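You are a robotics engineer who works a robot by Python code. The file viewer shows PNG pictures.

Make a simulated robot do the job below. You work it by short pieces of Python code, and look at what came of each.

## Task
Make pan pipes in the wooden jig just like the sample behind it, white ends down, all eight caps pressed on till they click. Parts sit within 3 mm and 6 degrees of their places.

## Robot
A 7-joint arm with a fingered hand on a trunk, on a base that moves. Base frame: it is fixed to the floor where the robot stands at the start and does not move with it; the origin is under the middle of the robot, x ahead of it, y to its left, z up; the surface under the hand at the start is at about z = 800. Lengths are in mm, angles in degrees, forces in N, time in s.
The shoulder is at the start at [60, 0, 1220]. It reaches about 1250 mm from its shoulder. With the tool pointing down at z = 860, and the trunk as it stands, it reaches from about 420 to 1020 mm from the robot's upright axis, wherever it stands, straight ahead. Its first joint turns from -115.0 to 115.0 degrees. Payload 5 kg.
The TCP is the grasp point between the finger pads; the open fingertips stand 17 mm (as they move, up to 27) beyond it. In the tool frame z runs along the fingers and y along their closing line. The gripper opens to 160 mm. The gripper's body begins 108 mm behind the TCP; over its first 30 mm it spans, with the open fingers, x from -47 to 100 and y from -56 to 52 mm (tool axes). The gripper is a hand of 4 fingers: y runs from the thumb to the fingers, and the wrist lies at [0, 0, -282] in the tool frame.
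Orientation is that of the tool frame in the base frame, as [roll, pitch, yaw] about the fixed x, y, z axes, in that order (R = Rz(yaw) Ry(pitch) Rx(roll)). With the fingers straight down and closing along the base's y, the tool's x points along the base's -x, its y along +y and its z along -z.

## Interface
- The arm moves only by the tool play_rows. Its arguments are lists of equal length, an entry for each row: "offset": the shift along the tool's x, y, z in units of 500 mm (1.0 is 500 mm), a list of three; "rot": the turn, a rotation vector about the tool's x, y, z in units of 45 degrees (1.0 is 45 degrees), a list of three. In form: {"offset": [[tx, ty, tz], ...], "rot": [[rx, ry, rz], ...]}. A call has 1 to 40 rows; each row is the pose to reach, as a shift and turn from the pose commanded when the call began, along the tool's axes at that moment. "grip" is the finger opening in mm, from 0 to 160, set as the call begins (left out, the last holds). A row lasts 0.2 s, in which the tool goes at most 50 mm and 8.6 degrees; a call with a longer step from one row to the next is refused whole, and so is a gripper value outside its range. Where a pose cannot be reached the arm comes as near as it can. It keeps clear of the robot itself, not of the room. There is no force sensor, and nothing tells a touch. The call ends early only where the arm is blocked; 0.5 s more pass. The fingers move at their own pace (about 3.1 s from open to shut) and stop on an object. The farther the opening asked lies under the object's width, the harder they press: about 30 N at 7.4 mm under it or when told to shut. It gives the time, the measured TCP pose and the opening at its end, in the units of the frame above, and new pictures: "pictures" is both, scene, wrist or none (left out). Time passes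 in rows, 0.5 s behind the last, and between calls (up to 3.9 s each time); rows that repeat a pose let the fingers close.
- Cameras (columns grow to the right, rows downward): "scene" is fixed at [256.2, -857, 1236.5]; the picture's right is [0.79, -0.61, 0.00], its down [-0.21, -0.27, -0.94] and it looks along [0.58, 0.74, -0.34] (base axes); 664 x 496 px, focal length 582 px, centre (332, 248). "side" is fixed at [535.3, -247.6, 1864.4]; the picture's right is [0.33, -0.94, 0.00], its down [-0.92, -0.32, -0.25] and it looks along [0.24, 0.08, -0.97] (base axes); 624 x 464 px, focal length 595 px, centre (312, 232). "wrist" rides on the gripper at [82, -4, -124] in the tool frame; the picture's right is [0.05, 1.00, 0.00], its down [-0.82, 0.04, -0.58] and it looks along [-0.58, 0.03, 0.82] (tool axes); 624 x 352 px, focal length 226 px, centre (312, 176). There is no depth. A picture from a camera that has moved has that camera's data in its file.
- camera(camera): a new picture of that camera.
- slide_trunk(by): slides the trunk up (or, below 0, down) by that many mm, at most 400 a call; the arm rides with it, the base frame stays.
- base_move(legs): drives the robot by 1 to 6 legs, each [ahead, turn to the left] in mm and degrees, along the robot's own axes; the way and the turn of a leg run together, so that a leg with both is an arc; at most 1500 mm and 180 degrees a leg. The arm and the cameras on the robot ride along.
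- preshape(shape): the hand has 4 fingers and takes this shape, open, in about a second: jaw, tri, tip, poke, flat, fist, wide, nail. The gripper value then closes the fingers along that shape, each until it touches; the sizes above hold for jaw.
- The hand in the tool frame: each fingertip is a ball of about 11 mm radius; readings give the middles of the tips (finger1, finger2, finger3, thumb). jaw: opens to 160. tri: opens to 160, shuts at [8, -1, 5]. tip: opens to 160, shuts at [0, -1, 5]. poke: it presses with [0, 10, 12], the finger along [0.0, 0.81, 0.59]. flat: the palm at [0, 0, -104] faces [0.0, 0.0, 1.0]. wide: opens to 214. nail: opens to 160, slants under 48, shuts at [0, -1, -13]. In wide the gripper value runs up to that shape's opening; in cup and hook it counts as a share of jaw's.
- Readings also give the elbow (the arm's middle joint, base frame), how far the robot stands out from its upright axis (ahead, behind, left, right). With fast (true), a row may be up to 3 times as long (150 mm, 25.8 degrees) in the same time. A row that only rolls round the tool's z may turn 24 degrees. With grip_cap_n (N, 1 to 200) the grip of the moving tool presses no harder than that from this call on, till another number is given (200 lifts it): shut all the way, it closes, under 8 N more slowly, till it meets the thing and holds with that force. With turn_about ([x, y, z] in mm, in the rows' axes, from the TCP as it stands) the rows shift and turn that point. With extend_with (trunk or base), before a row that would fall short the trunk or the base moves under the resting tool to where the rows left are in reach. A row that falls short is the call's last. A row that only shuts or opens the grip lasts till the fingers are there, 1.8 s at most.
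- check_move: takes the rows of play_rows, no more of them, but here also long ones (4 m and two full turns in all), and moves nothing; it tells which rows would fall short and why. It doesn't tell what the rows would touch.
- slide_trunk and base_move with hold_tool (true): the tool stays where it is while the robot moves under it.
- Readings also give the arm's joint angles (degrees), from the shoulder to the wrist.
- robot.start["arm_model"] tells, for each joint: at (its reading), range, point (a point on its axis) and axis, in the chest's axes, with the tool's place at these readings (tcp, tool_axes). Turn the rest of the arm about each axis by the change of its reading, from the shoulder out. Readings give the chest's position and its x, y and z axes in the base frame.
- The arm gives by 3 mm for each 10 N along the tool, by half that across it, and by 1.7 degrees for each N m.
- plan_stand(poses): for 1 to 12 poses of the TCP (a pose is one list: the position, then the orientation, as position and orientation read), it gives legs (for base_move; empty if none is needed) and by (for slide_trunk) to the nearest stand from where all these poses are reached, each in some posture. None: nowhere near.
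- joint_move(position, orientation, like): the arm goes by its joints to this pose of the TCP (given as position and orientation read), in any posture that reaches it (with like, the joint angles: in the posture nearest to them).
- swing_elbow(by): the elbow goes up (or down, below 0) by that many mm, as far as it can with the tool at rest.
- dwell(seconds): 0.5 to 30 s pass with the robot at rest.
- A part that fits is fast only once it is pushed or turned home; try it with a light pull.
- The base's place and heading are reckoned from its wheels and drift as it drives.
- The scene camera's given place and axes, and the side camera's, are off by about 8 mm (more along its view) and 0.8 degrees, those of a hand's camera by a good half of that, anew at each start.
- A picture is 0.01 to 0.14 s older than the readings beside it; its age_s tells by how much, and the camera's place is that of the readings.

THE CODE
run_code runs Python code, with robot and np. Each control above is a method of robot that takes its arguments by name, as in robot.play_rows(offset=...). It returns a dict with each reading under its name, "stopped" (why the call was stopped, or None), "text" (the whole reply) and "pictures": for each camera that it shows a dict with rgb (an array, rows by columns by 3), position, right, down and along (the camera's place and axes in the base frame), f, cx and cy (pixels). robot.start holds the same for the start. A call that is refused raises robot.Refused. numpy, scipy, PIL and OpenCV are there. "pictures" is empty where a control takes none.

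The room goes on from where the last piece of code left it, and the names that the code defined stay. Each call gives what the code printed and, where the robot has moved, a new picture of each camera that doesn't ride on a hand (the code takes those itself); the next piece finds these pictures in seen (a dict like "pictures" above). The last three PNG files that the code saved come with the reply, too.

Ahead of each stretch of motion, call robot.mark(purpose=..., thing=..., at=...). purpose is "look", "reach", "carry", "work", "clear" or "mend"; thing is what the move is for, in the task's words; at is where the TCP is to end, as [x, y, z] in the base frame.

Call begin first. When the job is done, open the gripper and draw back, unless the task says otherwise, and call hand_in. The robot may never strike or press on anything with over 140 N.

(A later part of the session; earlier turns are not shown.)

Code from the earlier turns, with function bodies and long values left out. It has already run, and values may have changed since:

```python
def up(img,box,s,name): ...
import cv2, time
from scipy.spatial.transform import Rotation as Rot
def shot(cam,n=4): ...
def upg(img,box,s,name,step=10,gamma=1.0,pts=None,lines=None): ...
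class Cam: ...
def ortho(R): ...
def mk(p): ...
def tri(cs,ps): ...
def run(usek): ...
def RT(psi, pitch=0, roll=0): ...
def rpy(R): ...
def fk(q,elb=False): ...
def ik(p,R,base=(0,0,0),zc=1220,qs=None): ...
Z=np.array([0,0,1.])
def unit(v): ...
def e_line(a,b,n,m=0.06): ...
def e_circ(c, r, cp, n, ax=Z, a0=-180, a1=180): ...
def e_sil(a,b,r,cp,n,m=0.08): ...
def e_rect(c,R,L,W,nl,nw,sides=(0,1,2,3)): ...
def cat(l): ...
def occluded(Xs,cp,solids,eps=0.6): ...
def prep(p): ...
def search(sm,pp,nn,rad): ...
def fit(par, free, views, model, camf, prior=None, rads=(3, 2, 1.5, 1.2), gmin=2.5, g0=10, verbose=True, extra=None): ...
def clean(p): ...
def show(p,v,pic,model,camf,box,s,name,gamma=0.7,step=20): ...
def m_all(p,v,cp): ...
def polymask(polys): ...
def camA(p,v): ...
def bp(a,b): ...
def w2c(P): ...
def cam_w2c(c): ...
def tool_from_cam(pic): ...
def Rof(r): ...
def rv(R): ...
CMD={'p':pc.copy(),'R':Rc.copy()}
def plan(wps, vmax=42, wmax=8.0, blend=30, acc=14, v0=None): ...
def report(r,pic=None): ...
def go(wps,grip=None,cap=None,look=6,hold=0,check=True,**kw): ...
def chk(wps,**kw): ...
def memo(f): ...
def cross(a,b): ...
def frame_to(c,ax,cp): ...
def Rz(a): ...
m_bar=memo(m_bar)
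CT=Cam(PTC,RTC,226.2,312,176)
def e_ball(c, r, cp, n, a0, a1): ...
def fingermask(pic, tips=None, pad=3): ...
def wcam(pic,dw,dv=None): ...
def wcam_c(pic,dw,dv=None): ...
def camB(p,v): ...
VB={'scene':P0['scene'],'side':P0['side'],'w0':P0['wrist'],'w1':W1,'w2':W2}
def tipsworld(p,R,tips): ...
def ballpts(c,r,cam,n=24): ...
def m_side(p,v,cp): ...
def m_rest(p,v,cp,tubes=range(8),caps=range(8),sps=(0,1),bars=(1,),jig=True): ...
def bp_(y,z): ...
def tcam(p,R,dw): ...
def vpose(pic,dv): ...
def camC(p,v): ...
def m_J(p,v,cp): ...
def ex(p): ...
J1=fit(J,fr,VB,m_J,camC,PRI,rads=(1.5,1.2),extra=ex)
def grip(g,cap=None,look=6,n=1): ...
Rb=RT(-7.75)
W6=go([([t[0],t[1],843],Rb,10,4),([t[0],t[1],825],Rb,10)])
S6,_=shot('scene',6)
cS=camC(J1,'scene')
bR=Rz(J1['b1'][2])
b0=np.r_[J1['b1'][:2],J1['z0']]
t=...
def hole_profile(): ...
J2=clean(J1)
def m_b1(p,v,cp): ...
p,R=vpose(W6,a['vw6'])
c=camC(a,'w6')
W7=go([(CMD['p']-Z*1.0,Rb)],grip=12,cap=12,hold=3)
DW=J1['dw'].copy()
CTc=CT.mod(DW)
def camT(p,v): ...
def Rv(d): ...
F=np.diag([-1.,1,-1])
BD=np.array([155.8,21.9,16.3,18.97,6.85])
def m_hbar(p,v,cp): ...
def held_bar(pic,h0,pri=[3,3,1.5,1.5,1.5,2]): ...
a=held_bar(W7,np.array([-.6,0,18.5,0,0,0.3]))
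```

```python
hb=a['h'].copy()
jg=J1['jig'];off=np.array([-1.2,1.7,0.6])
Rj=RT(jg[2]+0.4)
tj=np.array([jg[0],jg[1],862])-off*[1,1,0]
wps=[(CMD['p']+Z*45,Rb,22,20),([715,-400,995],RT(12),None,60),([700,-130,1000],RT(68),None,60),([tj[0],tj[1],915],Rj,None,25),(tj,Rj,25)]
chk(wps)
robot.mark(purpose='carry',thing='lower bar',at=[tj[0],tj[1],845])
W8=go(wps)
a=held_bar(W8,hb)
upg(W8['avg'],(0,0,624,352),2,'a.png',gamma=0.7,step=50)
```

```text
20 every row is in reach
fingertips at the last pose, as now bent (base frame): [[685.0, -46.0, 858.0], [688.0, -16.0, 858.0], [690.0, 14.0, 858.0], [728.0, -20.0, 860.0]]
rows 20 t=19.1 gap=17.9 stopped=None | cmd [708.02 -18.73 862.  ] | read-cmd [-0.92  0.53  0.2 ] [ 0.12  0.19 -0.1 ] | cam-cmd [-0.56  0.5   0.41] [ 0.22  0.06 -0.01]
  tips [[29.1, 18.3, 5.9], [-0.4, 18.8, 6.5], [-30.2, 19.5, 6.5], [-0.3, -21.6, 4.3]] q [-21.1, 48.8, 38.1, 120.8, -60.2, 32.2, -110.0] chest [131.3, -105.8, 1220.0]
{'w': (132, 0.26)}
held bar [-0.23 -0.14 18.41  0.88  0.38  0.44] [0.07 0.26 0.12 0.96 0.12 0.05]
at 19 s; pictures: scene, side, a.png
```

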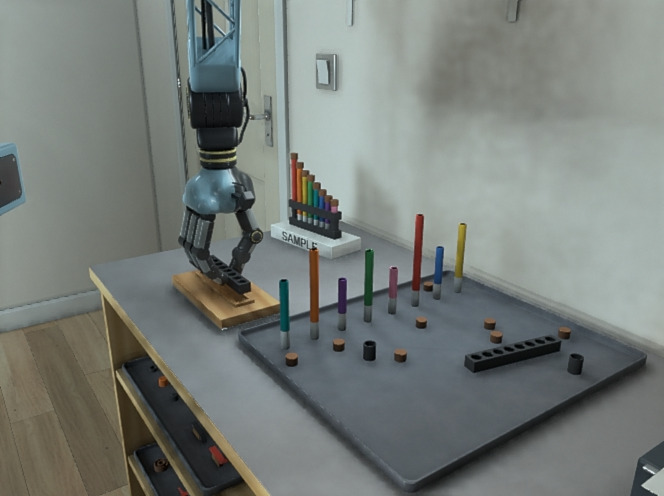

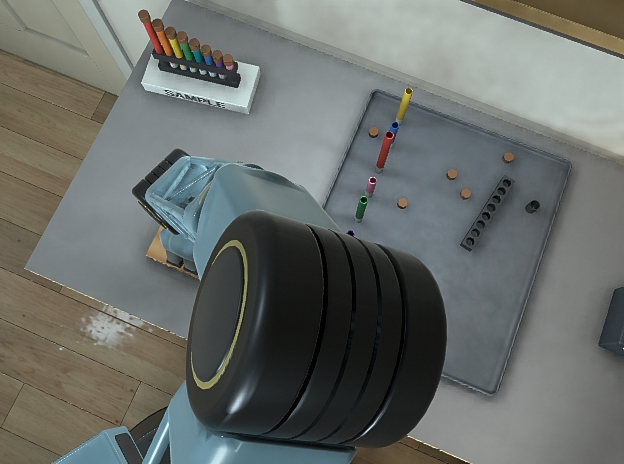

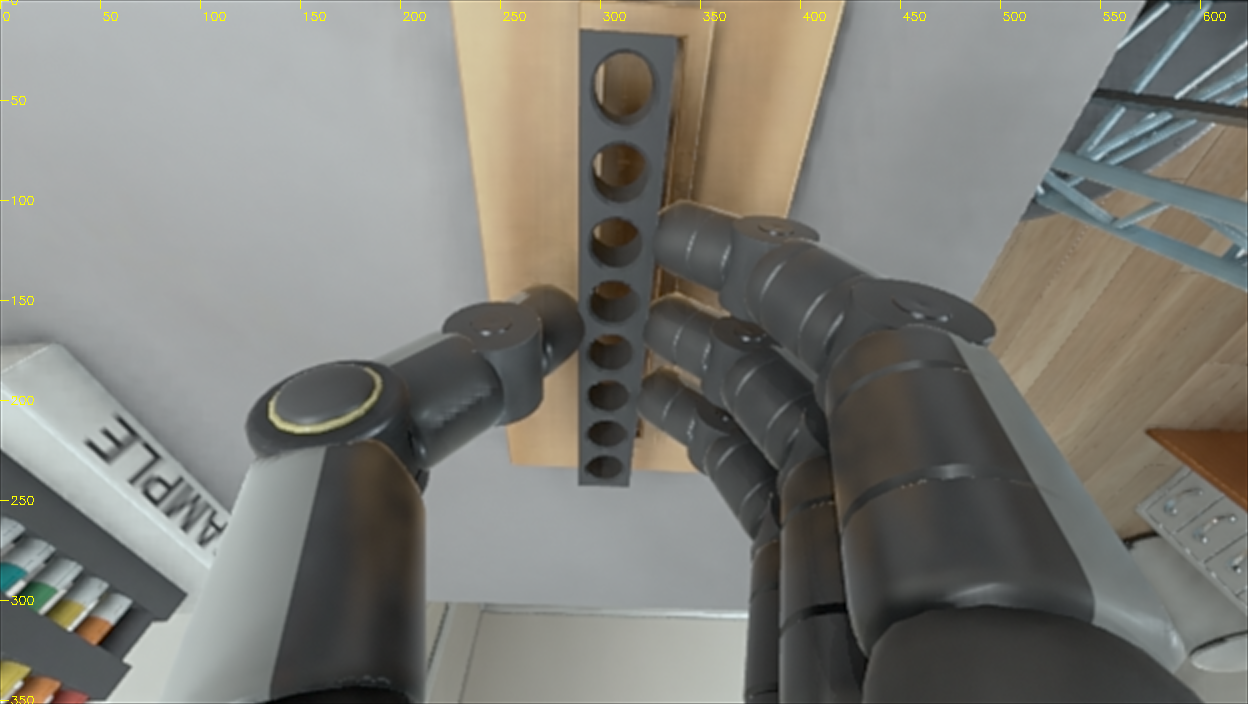

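```python
hb=a['h'].copy();JD=np.array([219.6,109.8,6.3,157.9,24.1,169.6,35.7])
def m_tjig(p,v,cp):
    j=p['j'];R=Rv(j[3:])@F;c=j[:3];t=c+R[:,2]*JD[2]
    l=[e_rect(c,R,JD[0],JD[1],50,24),e_rect(t,R,JD[5],JD[6],40,8),e_rect(t,R,JD[3],JD[4],40,8)]
    s=[]
    if 'h' in p:
        h=p['h'];Rh=Rv(h[3:])@F;s=[('box',h[:3]+Rh[:,2]*8,Rh,[79,12,9])]
    return (*cat(l),s)
for px in[(255.5,231.5),(226,0),(421,0),(290,0)]:
    v=CTc.ray(px);print(CTc.pos+v*(39-CTc.pos[2])/v[2])
a=fit({'j':[0,9,39,0,0,0.4],'h':hb},['j'],{'w':W8},m_tjig,camT,{'j':([0,9,39,0,0,0],[8,8,3,.3,.3,1.5])},rads=(5,3,2,1.5,1.2));print(a['j'],a['_sd']['j']);tj8=a['j']
show(a,'w',W8,m_tjig,camT,(210,0,440,260),4,'a.png',gamma=.8)
S8,_=shot('scene',6)
def m_wbar(p,v,cp):
    h=p['h'];l,s=m_bar(h[:3],Rv(h[3:])@Rz(84.6),BD,cp);return (*cat(l),s)
camS=lambda p,v:cS
pb=CMD['p']+off+CMD['R']@hb[:3]
show({'h':np.r_[pb,0,0,0]},'s',S8,m_wbar,camS,(165,220,290,335),9,'b.png',gamma=.6)
print(pb)
```

```text
[-109.22  -49.7    39.  ]
[ 82.18 -48.62  39.  ]
[87.88 59.45 39.  ]
[ 84.05 -13.07  39.  ]
{'w': (81, 0.33)}
[-1.14  6.11 37.45 -0.07  0.94  0.75] [0.12 0.08 0.15 0.2  0.09 0.07]
[706.98 -16.82 844.19]
at 19 s; pictures: a.png, b.png
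```

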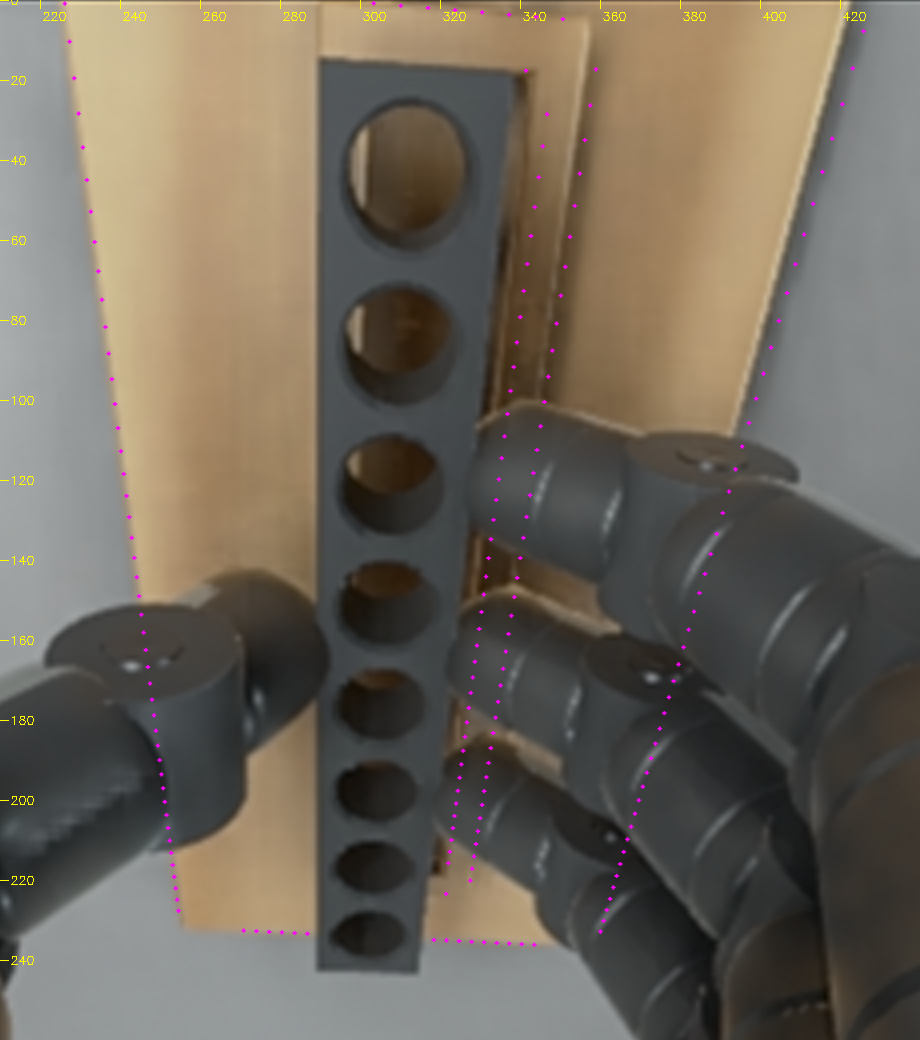

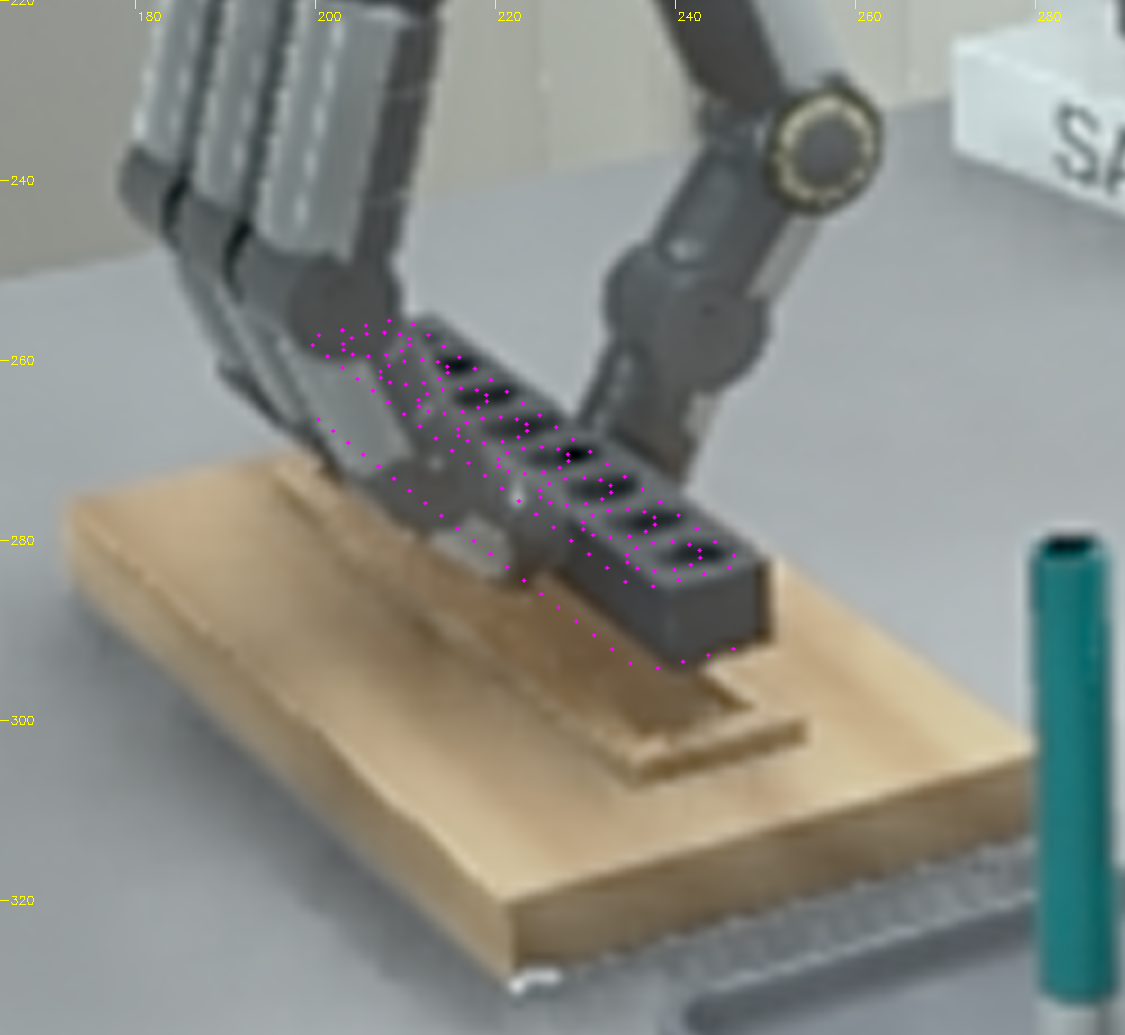

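```python
W8['mask']=fingermask(W8,pad=2)
a=fit({'j':[-0.5,4.2,40,0,0,0.3],'h':hb},['j'],{'w':W8},m_tjig,camT,{'j':([0,4,39,0,0,0],[8,8,3,.3,.15,1.5])},rads=(3,2,1.5,1.2));print(a['j'],a['_sd']['j']);tj8=a['j']
show(a,'w',W8,m_tjig,camT,(210,0,440,260),4,'a.png',gamma=.8)
S8['mask']=np.zeros((496,664),bool);cv2.fillPoly(S8['mask'].view(np.uint8),[np.array([(175,220),(212,220),(212,256),(214,262),(229,278),(226,287),(205,282),(180,255)])],1)
b=fit({'h':np.r_[pb+[5,0,0],0,0,0]},['h'],{'s':S8},m_wbar,camS,{'h':(np.r_[pb[:2],844.2-0.5,0,0,0],[10,10,.5,.3,.3,.5])},rads=(3,2,1.5,1.2));print(b['h'],b['_sd']['h'])
print('jig in map',J1['jig'],J1['zj'], 'bar rel jig (jig axes)',Rz(84.6).T@(b['h'][:3]-np.r_[J1['jig'][:2],J1['zj']]))
show(b,'s',S8,m_wbar,camS,(165,220,290,335),9,'b.png',gamma=.6)
```

```text
{'w': (88, 0.24)}
[-1.23  5.39 39.74 -0.1  -0.14  0.32] [0.13 0.08 0.12 0.18 0.07 0.07]
{'s': (109, 0.21)}
[712.4  -17.84 843.72   0.22  -0.05  -0.03] [0.62 1.12 0.49 0.15 0.28 0.21]
jig in map [706.82 -17.03  84.6 ] 823.7733611679939 bar rel jig (jig axes) [-0.28 -5.62 19.95]
at 19 s; pictures: a.png, b.png
```

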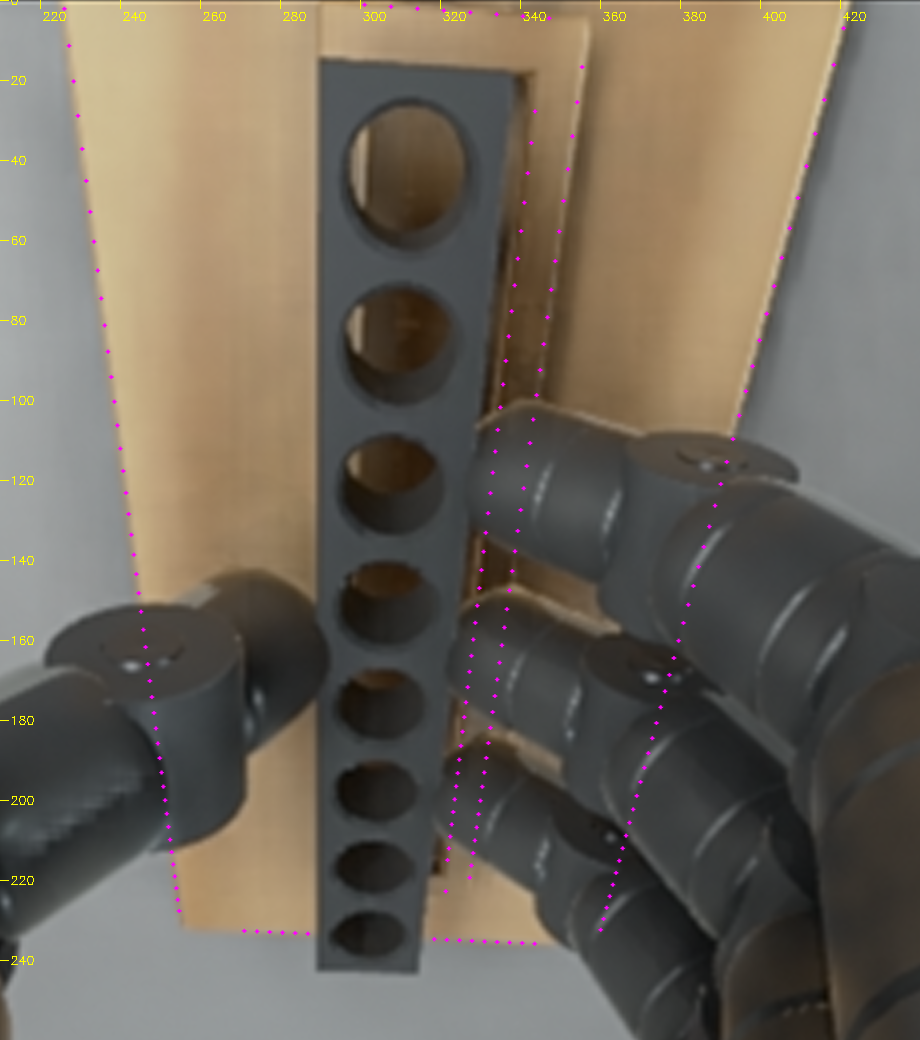

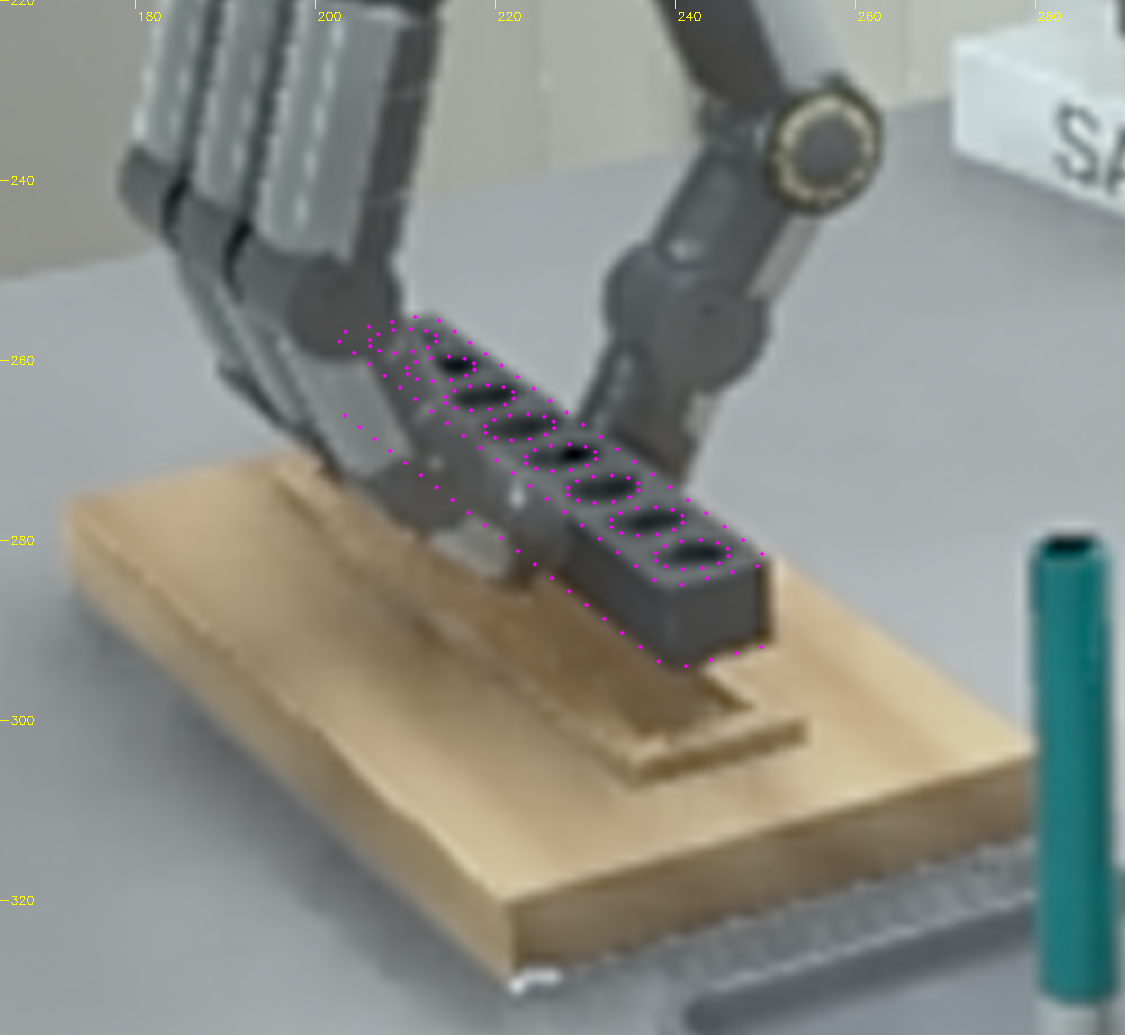

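```python
def rel(d,rz=0,ry=0,rx=0): return (CMD['p']+CMD['R']@np.array(d,float),CMD['R']@Rv([rx,ry,rz]))
p_,R_=rel([-0.8,5.55,12],rz=-0.05)
W9=go([(p_,R_,8)])
a=held_bar(W9,hb);hb=a['h'];W9['mask']=fingermask(W9,pad=2)
a=fit({'j':[-0.3,0,27.7,0,0,0.35],'h':hb},['j'],{'w':W9},m_tjig,camT,{'j':([0,0,27.7,0,0,0],[8,8,1,.3,.15,1.5])},rads=(3,2,1.5,1.2));print(a['j'],a['_sd']['j'])
show(a,'w',W9,m_tjig,camT,(210,0,440,260),4,'a.png',gamma=.8)
S9,_=shot('scene',6);S9['mask']=np.roll(S8['mask'],(6,-2),(0,1))
b=fit({'h':np.r_[J1['jig'][:2],832,0,0,0]},['h'],{'s':S9},m_wbar,camS,{'h':(np.r_[pb[:2],831.7,0,0,0],[10,10,.5,.3,.3,.5])},rads=(2,1.5,1.2))
print('bar rel jig (jig axes)',Rz(84.6).T@(b['h'][:3]-np.r_[J1['jig'][:2],J1['zj']]),b['h'][3:])
upg(S9['avg'],(185,250,275,320),14,'b.png',gamma=.6)
```

```text
rows 2 t=19.9 gap=17.9 stopped=None | cmd [702.56 -17.45 850.  ] | read-cmd [-0.66  0.05  1.6 ] [ 0.02  0.2  -0.15] | cam-cmd [ 1.78  2.13 -0.46] [ 0.18  0.16 -0.14]
  tips [[29.1, 18.3, 5.9], [-0.4, 18.8, 6.5], [-30.2, 19.5, 6.5], [-0.3, -21.6, 4.3]] q [-22.4, 49.4, 36.7, 121.2, -61.7, 30.8, -108.2] chest [131.5, -105.7, 1220.0]
{'w': (132, 0.26)}
held bar [ 0.49 -0.2  17.6   1.16  0.59  0.41] [0.06 0.26 0.13 0.95 0.13 0.04]
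{'w': (97, 0.2)}
[-1.11  0.1  28.52 -0.4   0.05  0.31] [0.52 0.07 0.16 0.14 0.13 0.06]
{'s': (100, 0.29)}
bar rel jig (jig axes) [ 2.05 -1.05  7.99] [ 0.23 -0.13  0.32]
at 20 s; pictures: scene, side, a.png, b.png
```

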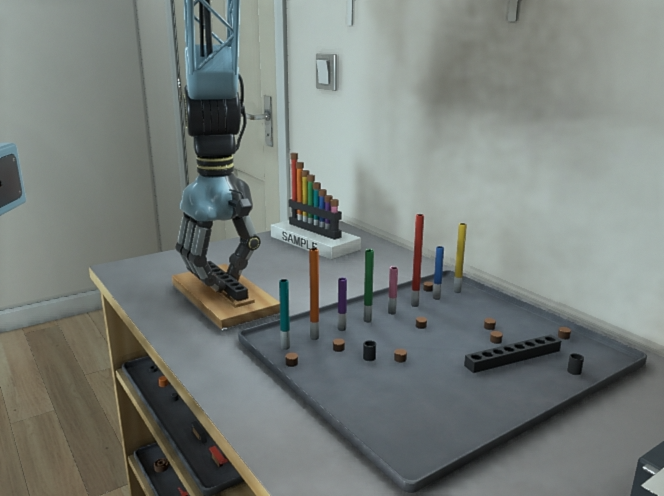

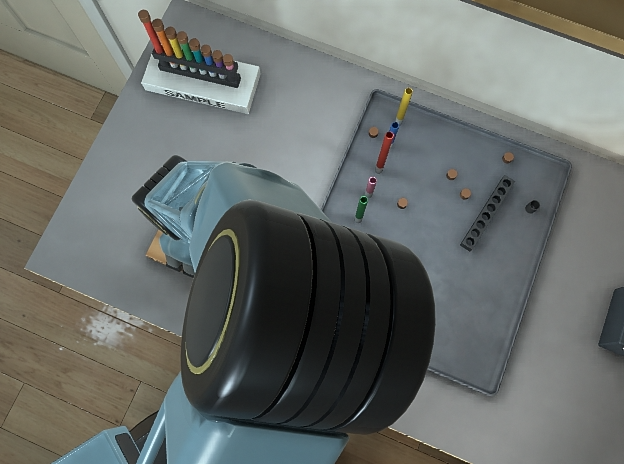

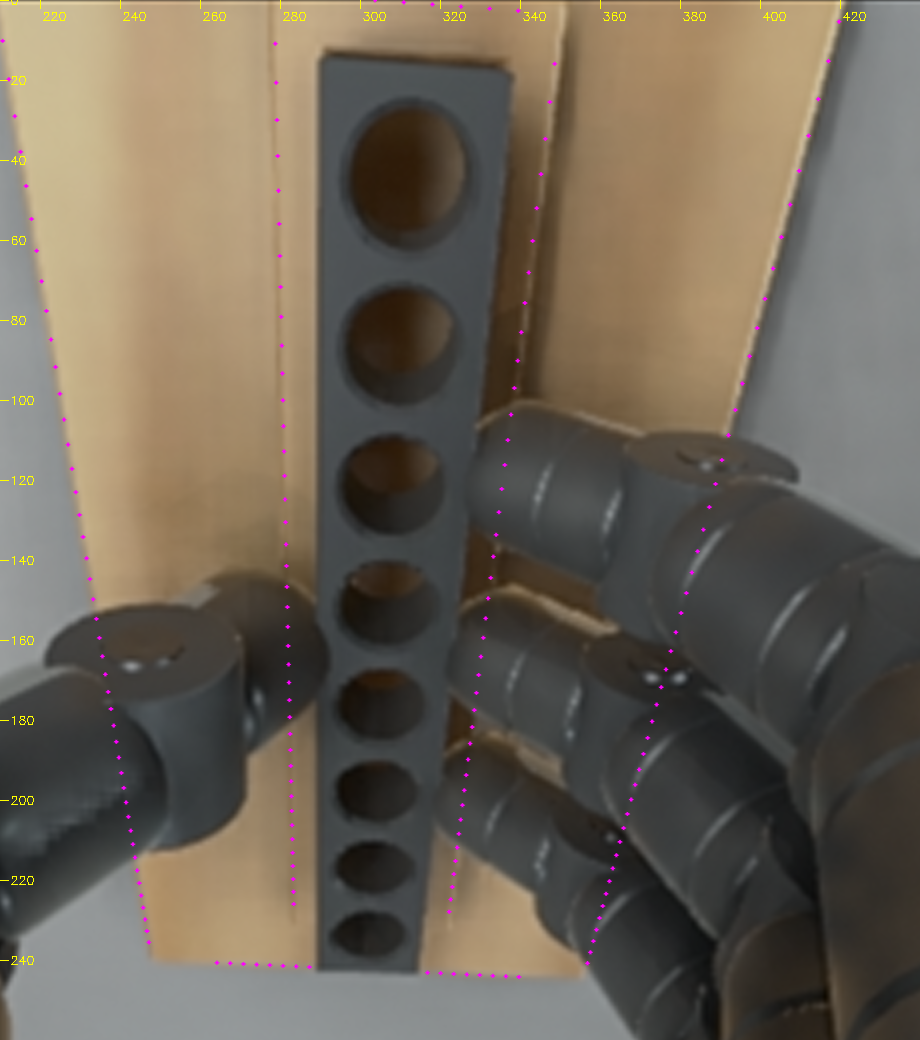

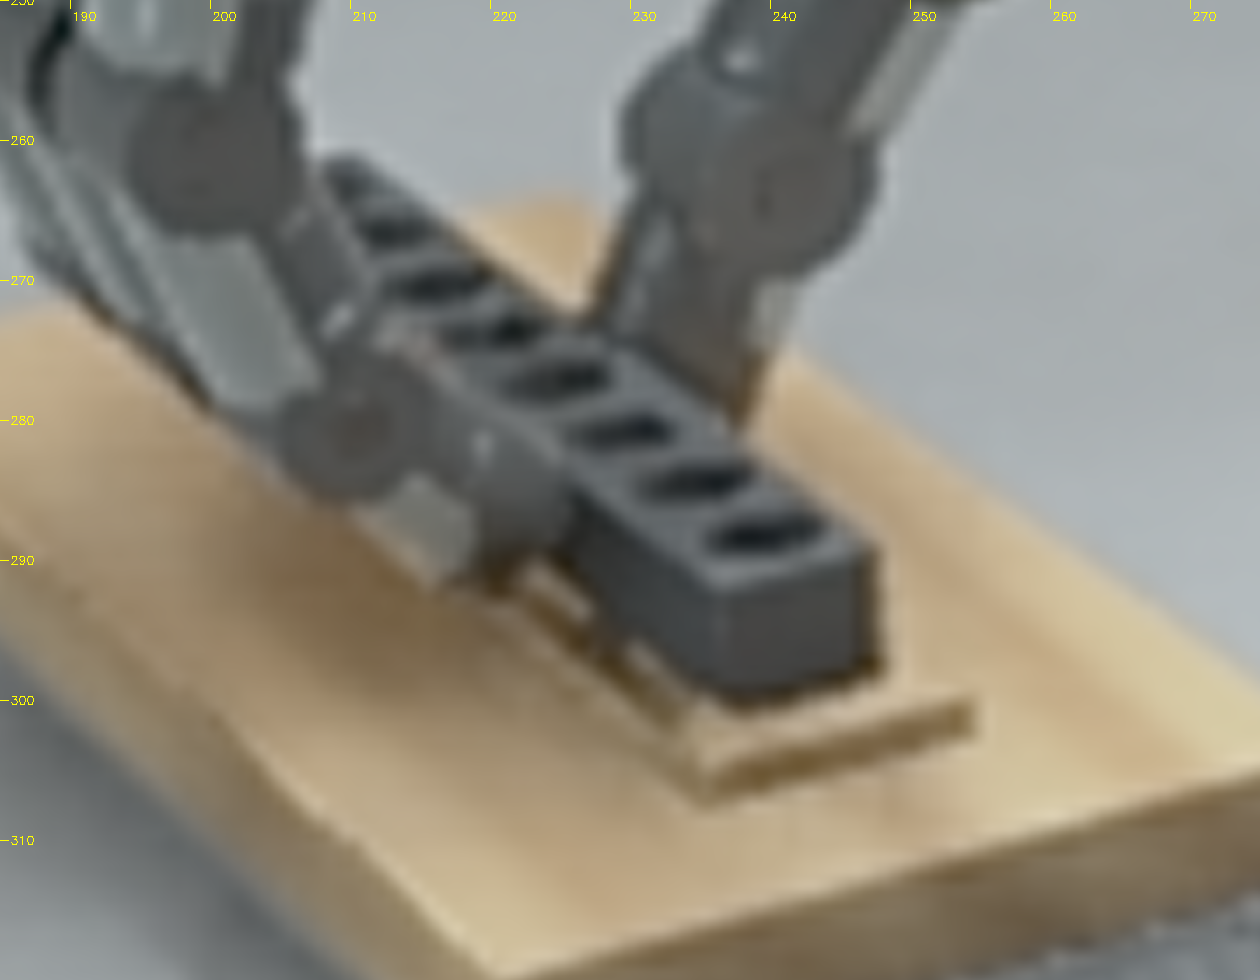

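```python
p_,R_=rel([-0.1,0.25,6.0])
W10=go([(p_,R_,4)])
a=held_bar(W10,hb)
S10,_=shot('scene',6)
upg(W10['avg'],(210,0,440,260),4,'a.png',gamma=.8)
upg(S10['avg'],(185,250,275,320),14,'b.png',gamma=.6)
```

```text
rows 2 t=20.7 gap=18.4 stopped=None | cmd [702.32 -17.33 844.  ] | read-cmd [-0.22 -0.47  5.4 ] [ 0.03  0.3  -0.15] | cam-cmd [-0.88  1.63  3.61] [0.23 0.32 0.03]
  tips [[30.3, 18.5, 6.0], [0.0, 18.3, 5.8], [-30.2, 17.6, 5.4], [-0.3, -21.6, 4.3]] q [-22.6, 49.7, 36.5, 121.1, -61.8, 30.8, -108.1] chest [130.8, -105.9, 1220.2]
{'w': (130, 0.27)}
held bar [ 0.45 -0.76 17.56  0.97  0.44  0.47] [0.07 0.26 0.14 0.95 0.14 0.04]
at 21 s; pictures: scene, side, a.png, b.png
```

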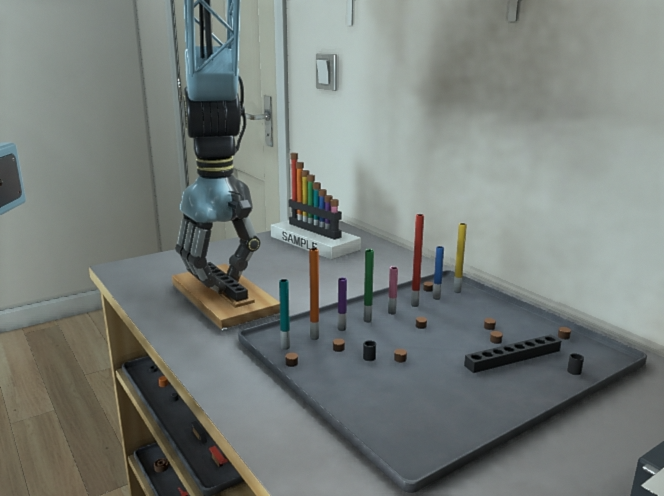

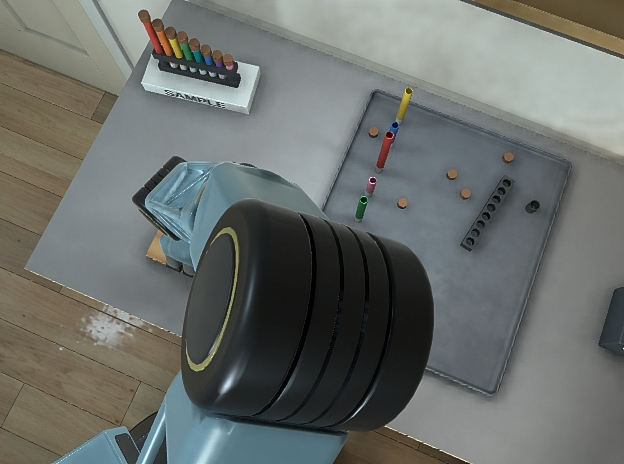

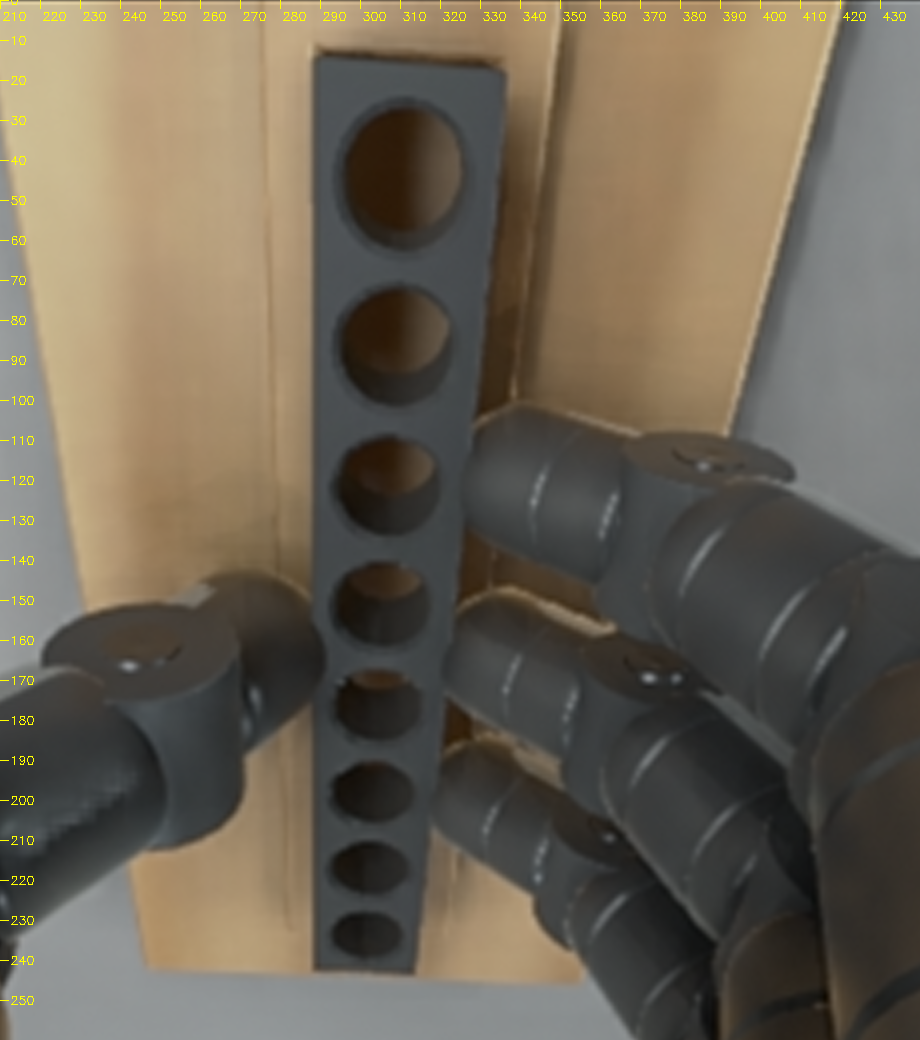

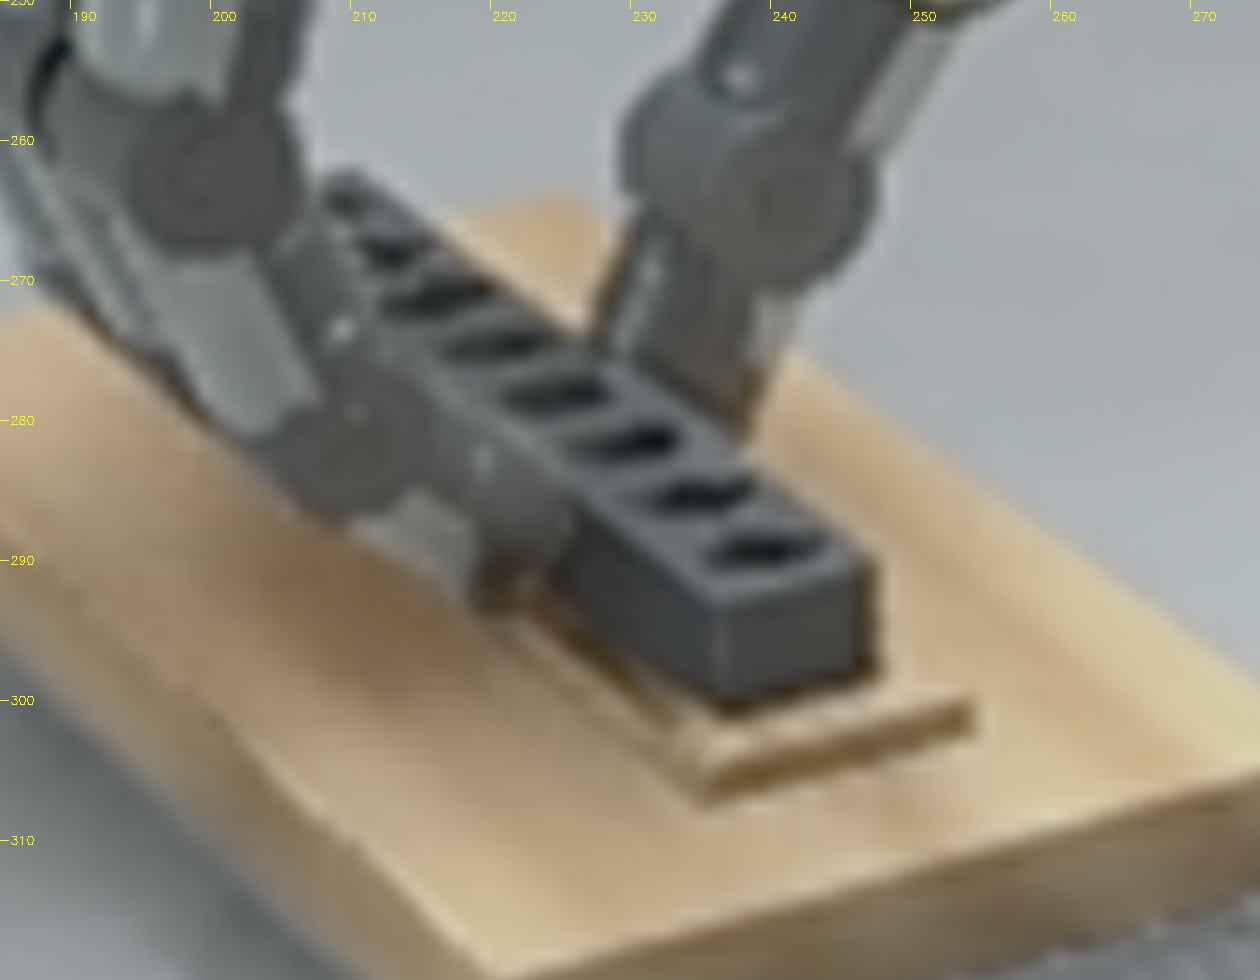

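```python
hb=a['h'];W10['mask']=fingermask(W10,pad=2)
a=fit({'j':[0.3,0,26,0,0,0.35],'h':hb},['j'],{'w':W10},m_tjig,camT,{'j':([0,0,26,0,0,0],[1,8,2,.3,.15,1.5])},rads=(3,2,1.5,1.2));print(a['j'],a['_sd']['j'],hb)
def prof(pic,row,x0,x1,h=3):
    return np.round(pic['avg'][row-h:row+h+1,x0:x1].mean((0,2))).astype(int)
for row in (25,60,222):
    print(row,prof(W10,row,272,294),prof(W10,row,310 if row>200 else 330,326 if row>200 else 352))
show(a,'w',W10,m_tjig,camT,(260,0,370,90),10,'a.png',gamma=.8)
```

```text
{'w': (105, 0.22)}
[-0.6  -0.71 26.09 -0.16 -0.04  0.31] [0.47 0.07 0.16 0.15 0.12 0.06] [ 0.45 -0.76 17.56  0.97  0.44  0.47]
25 [141 140 136 125 132 145 146 146 146 142 139 137 132 132 132 116  72  59  64  64  64  64] [ 59  59  59  58  58  58  67  82  81  83  86  88  90  92  93  99 115 105  65  55  62  69]
60 [138 137 136 134 123 123 135 137 137 134 132 131 127 124 125 118  74  58  63  63  63  63] [54 56 56 40 32 36 40 41 42 43 46 54 62 51 46 51 55 60 72 84 89 90]
222 [125 122 121 117 113 110 108 106 103 101 106 105 102 101 103  98  62  49  53  52  48  44] [46 49 50 50 49 52 68 78 79 80 80 82 89 90 89 91]
at 21 s; pictures: a.png
```

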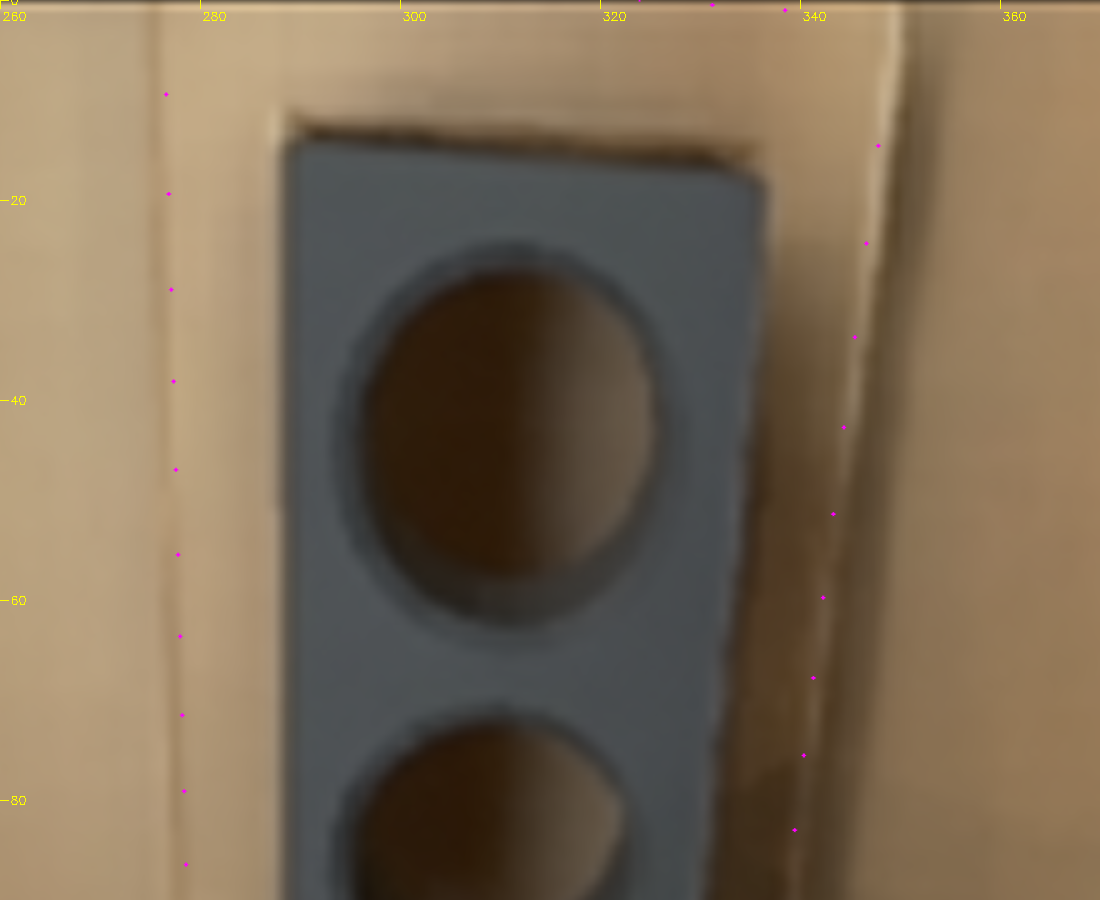

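```python
robot.mark(purpose='clear',thing='lower bar',at=list(CMD['p']+Z*3.5))
go([rel([0,-0.2,-3.5])],look=0)
W11=grip(34,n=2)
S11,_=shot('scene',6)
upg(W11['avg'],(210,0,440,260),4,'a.png',gamma=.8)
upg(S11['avg'],(185,250,275,320),14,'b.png',gamma=.6)
```

```text
rows 1 t=21.1 gap=18.1 stopped=None | cmd [702.52 -17.35 847.5 ] | read-cmd [ 0.08 -0.55  2.2 ] [ 0.13  0.29 -0.25]
  tips [[30.3, 18.5, 6.0], [0.0, 18.3, 5.8], [-30.2, 17.6, 5.4], [-0.3, -21.6, 4.3]] q [-22.4, 49.7, 36.7, 121.1, -61.6, 31.0, -108.3] chest [131.3, -105.8, 1219.8]
t=22.7 gap=34.1 stopped=None | cmd [702.52 -17.35 847.5 ] | read-cmd [-0.12 -0.35  1.7 ] [ 0.31  0.07 -0.25] | cam-cmd [ 0.45  1.59 -0.15] [ 0.11  0.13 -0.04]
  tips [[29.7, 27.2, 5.6], [0.0, 27.3, 5.8], [-29.9, 27.5, 6.2], [-0.3, -30.4, 4.1]] q [-22.6, 49.6, 36.4, 121.2, -62.0, 30.6, -107.8] chest [131.3, -105.7, 1220.0]
at 23 s; pictures: scene, side, a.png, b.png
```

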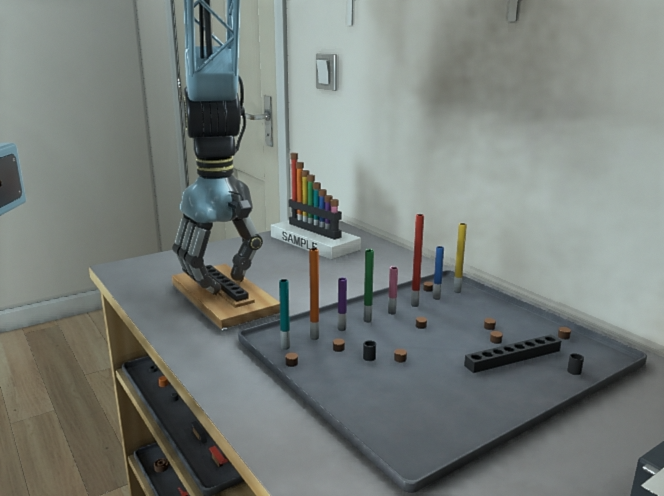

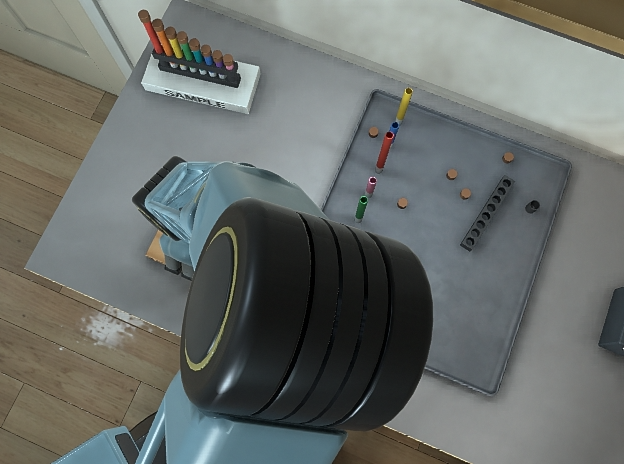

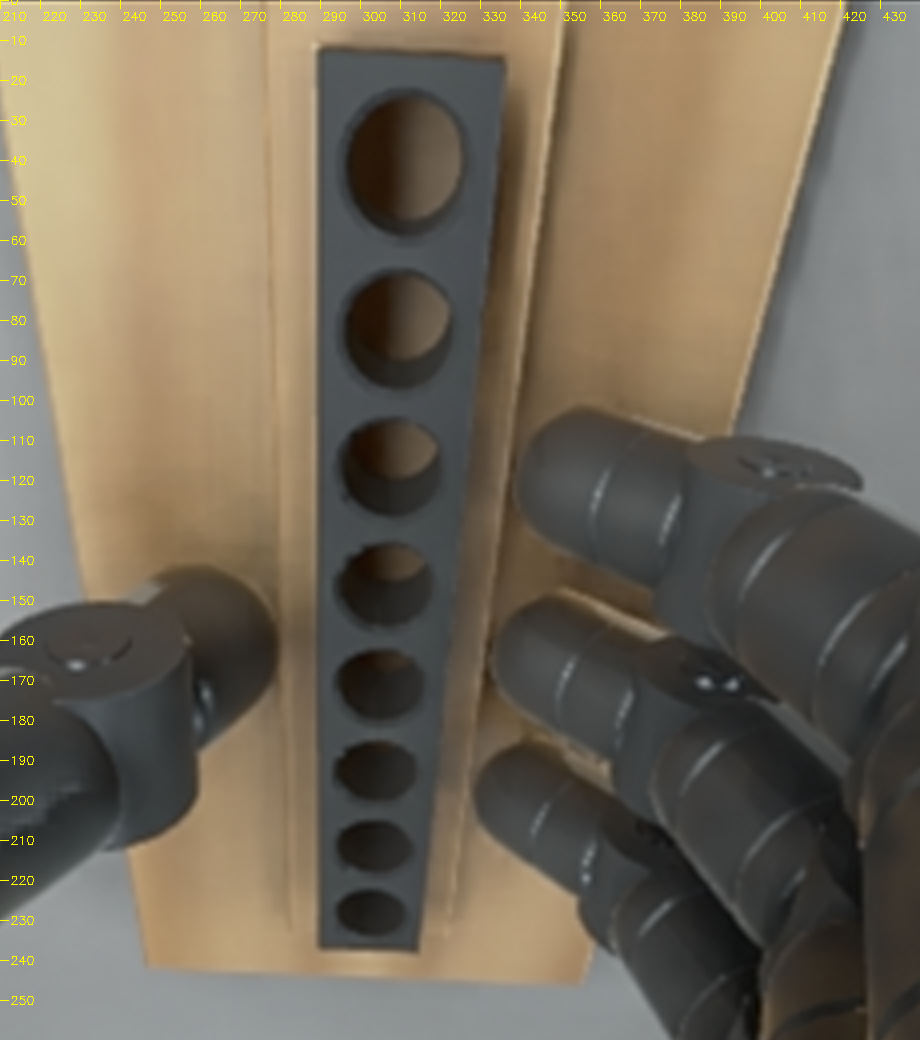

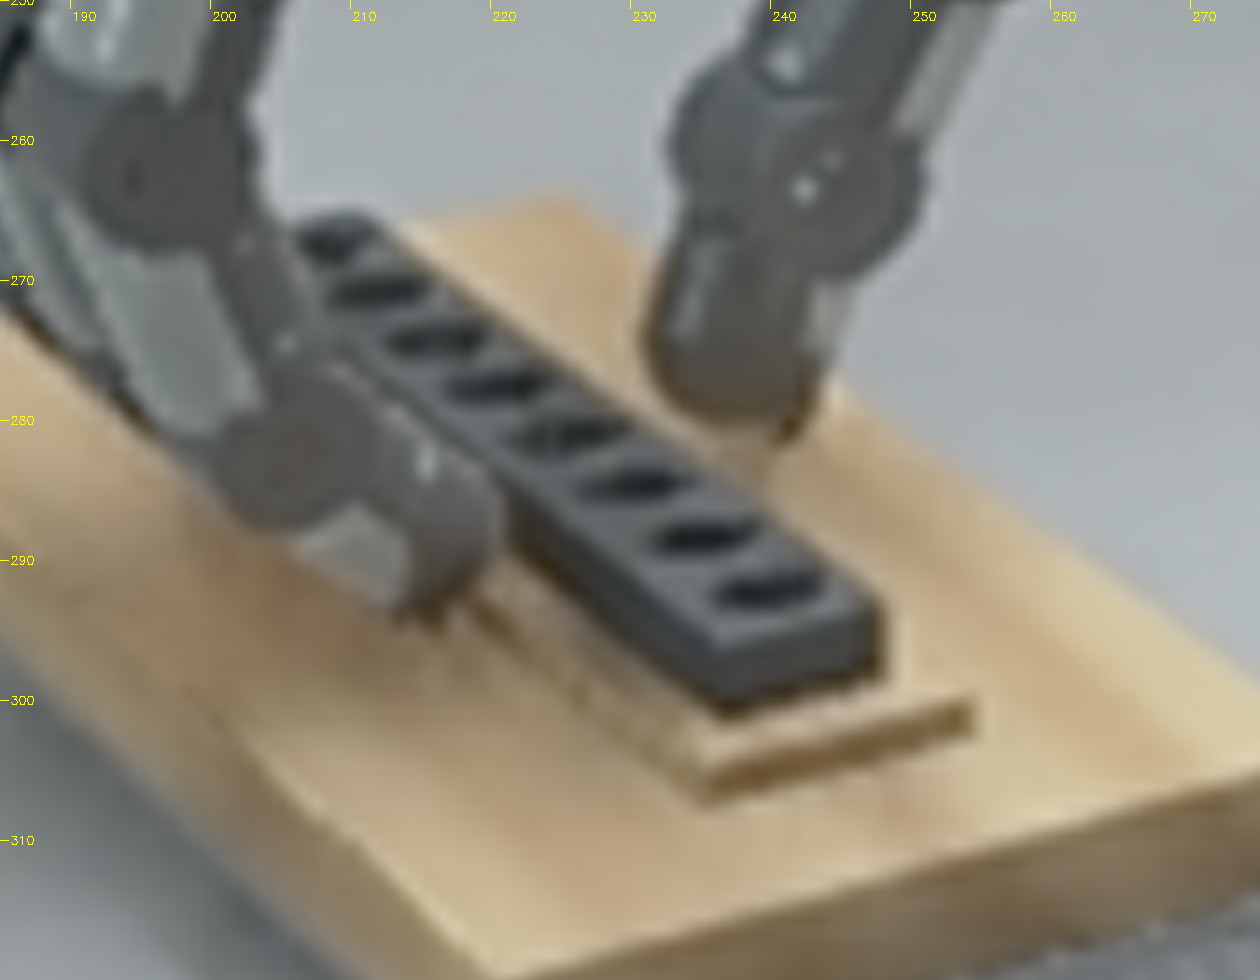

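```python
a=held_bar(W11,np.array([0.8,-.5,25,0,0,.3]),pri=[3,3,3,1.5,1.5,2]);lb11=a['h']
a=fit({'j':[0.3,0,26,0,0,0.35],'h':lb11},['j'],{'w':W11},m_tjig,camT,{'j':([0,0,26,0,0,0],[1,8,2,.3,.15,1.5])},rads=(3,2,1.5,1.2));print('jig',a['j'])
S11['mask']=S9['mask']
b=fit({'h':np.r_[J1['jig'][:2],824,0,0,0]},['h'],{'s':S11},m_wbar,camS,{'h':(np.r_[J1['jig'][:2],824,0,0,0],[.5,.5,3,.3,.3,.5])},rads=(2,1.5,1.2))
print('bar rel jig (jig axes)',Rz(84.6).T@(b['h'][:3]-np.r_[J1['jig'][:2],J1['zj']]),b['h'][3:])
robot.mark(purpose='clear',thing='lower bar',at=list(CMD['p']+Z*70))
W12=go([(CMD['p']+Z*70,CMD['R'])])
robot.mark(purpose='reach',thing='red tube',at=[942,-254,885])
r=robot.preshape(shape='tip');print(r['text'])
W13,_=shot('wrist',4);upg(W13['avg'],(0,0,624,352),2,'a.png',gamma=0.7,step=50)
```

```text
{'w': (142, 0.29)}
held bar [ 1.18 -0.18 22.51 -0.2   0.47  0.18] [0.06 0.26 0.14 0.98 0.14 0.05]
{'w': (145, 0.31)}
jig [ 0.15  0.08 25.56  0.5  -0.08  0.23]
{'s': (79, 0.21)}
bar rel jig (jig axes) [0.08 0.12 1.51] [-0.09  0.07  0.21]
rows 5 t=24.1 gap=34.1 stopped=None | cmd [702.52 -17.35 917.5 ] | read-cmd [-1.52 -0.05 -0.2 ] [ 0.2  -0.02 -0.15] | cam-cmd [-1.79  3.08  1.42] [0.29 0.01 0.03]
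  tips [[29.7, 27.2, 5.6], [0.0, 27.3, 5.8], [-29.9, 27.5, 6.2], [-0.3, -30.4, 4.1]] q [-17.3, 43.8, 43.8, 122.3, -54.2, 35.9, -114.2] chest [131.3, -105.7, 1220.0]
time_s: 25.0
position: [701.2, -17.4, 916.9]
orientation: [179.9, 0.3, -95.2]
finger_gap: 159.9
shape: tip
fingertips: [[30.0, 116.1, -7.9], [0.1, 89.2, 7.4], [-30.2, 116.7, -7.5], [0.0, -87.8, 5.6]]
joint angles: [-17.3, 43.9, 43.8, 122.3, -54.1, 36.0, -114.2]
elbow: [526.4, -254.7, 1559.0]
trunk travel left (down, up): [-575.0, 415.0]
robot x, y, heading: [132.5, -102.4, -39.3]
stands out: [490.0, 310.0, 502.0, 350.0]
chest position: [131.3, -105.8, 1220.0]
chest axes: [[0.7719, -0.6358, -0.0001], [0.6358, 0.7719, -0.0002], [0.0002, 0.0001, 1.0]]
at 25 s; pictures: scene, side, a.png
```

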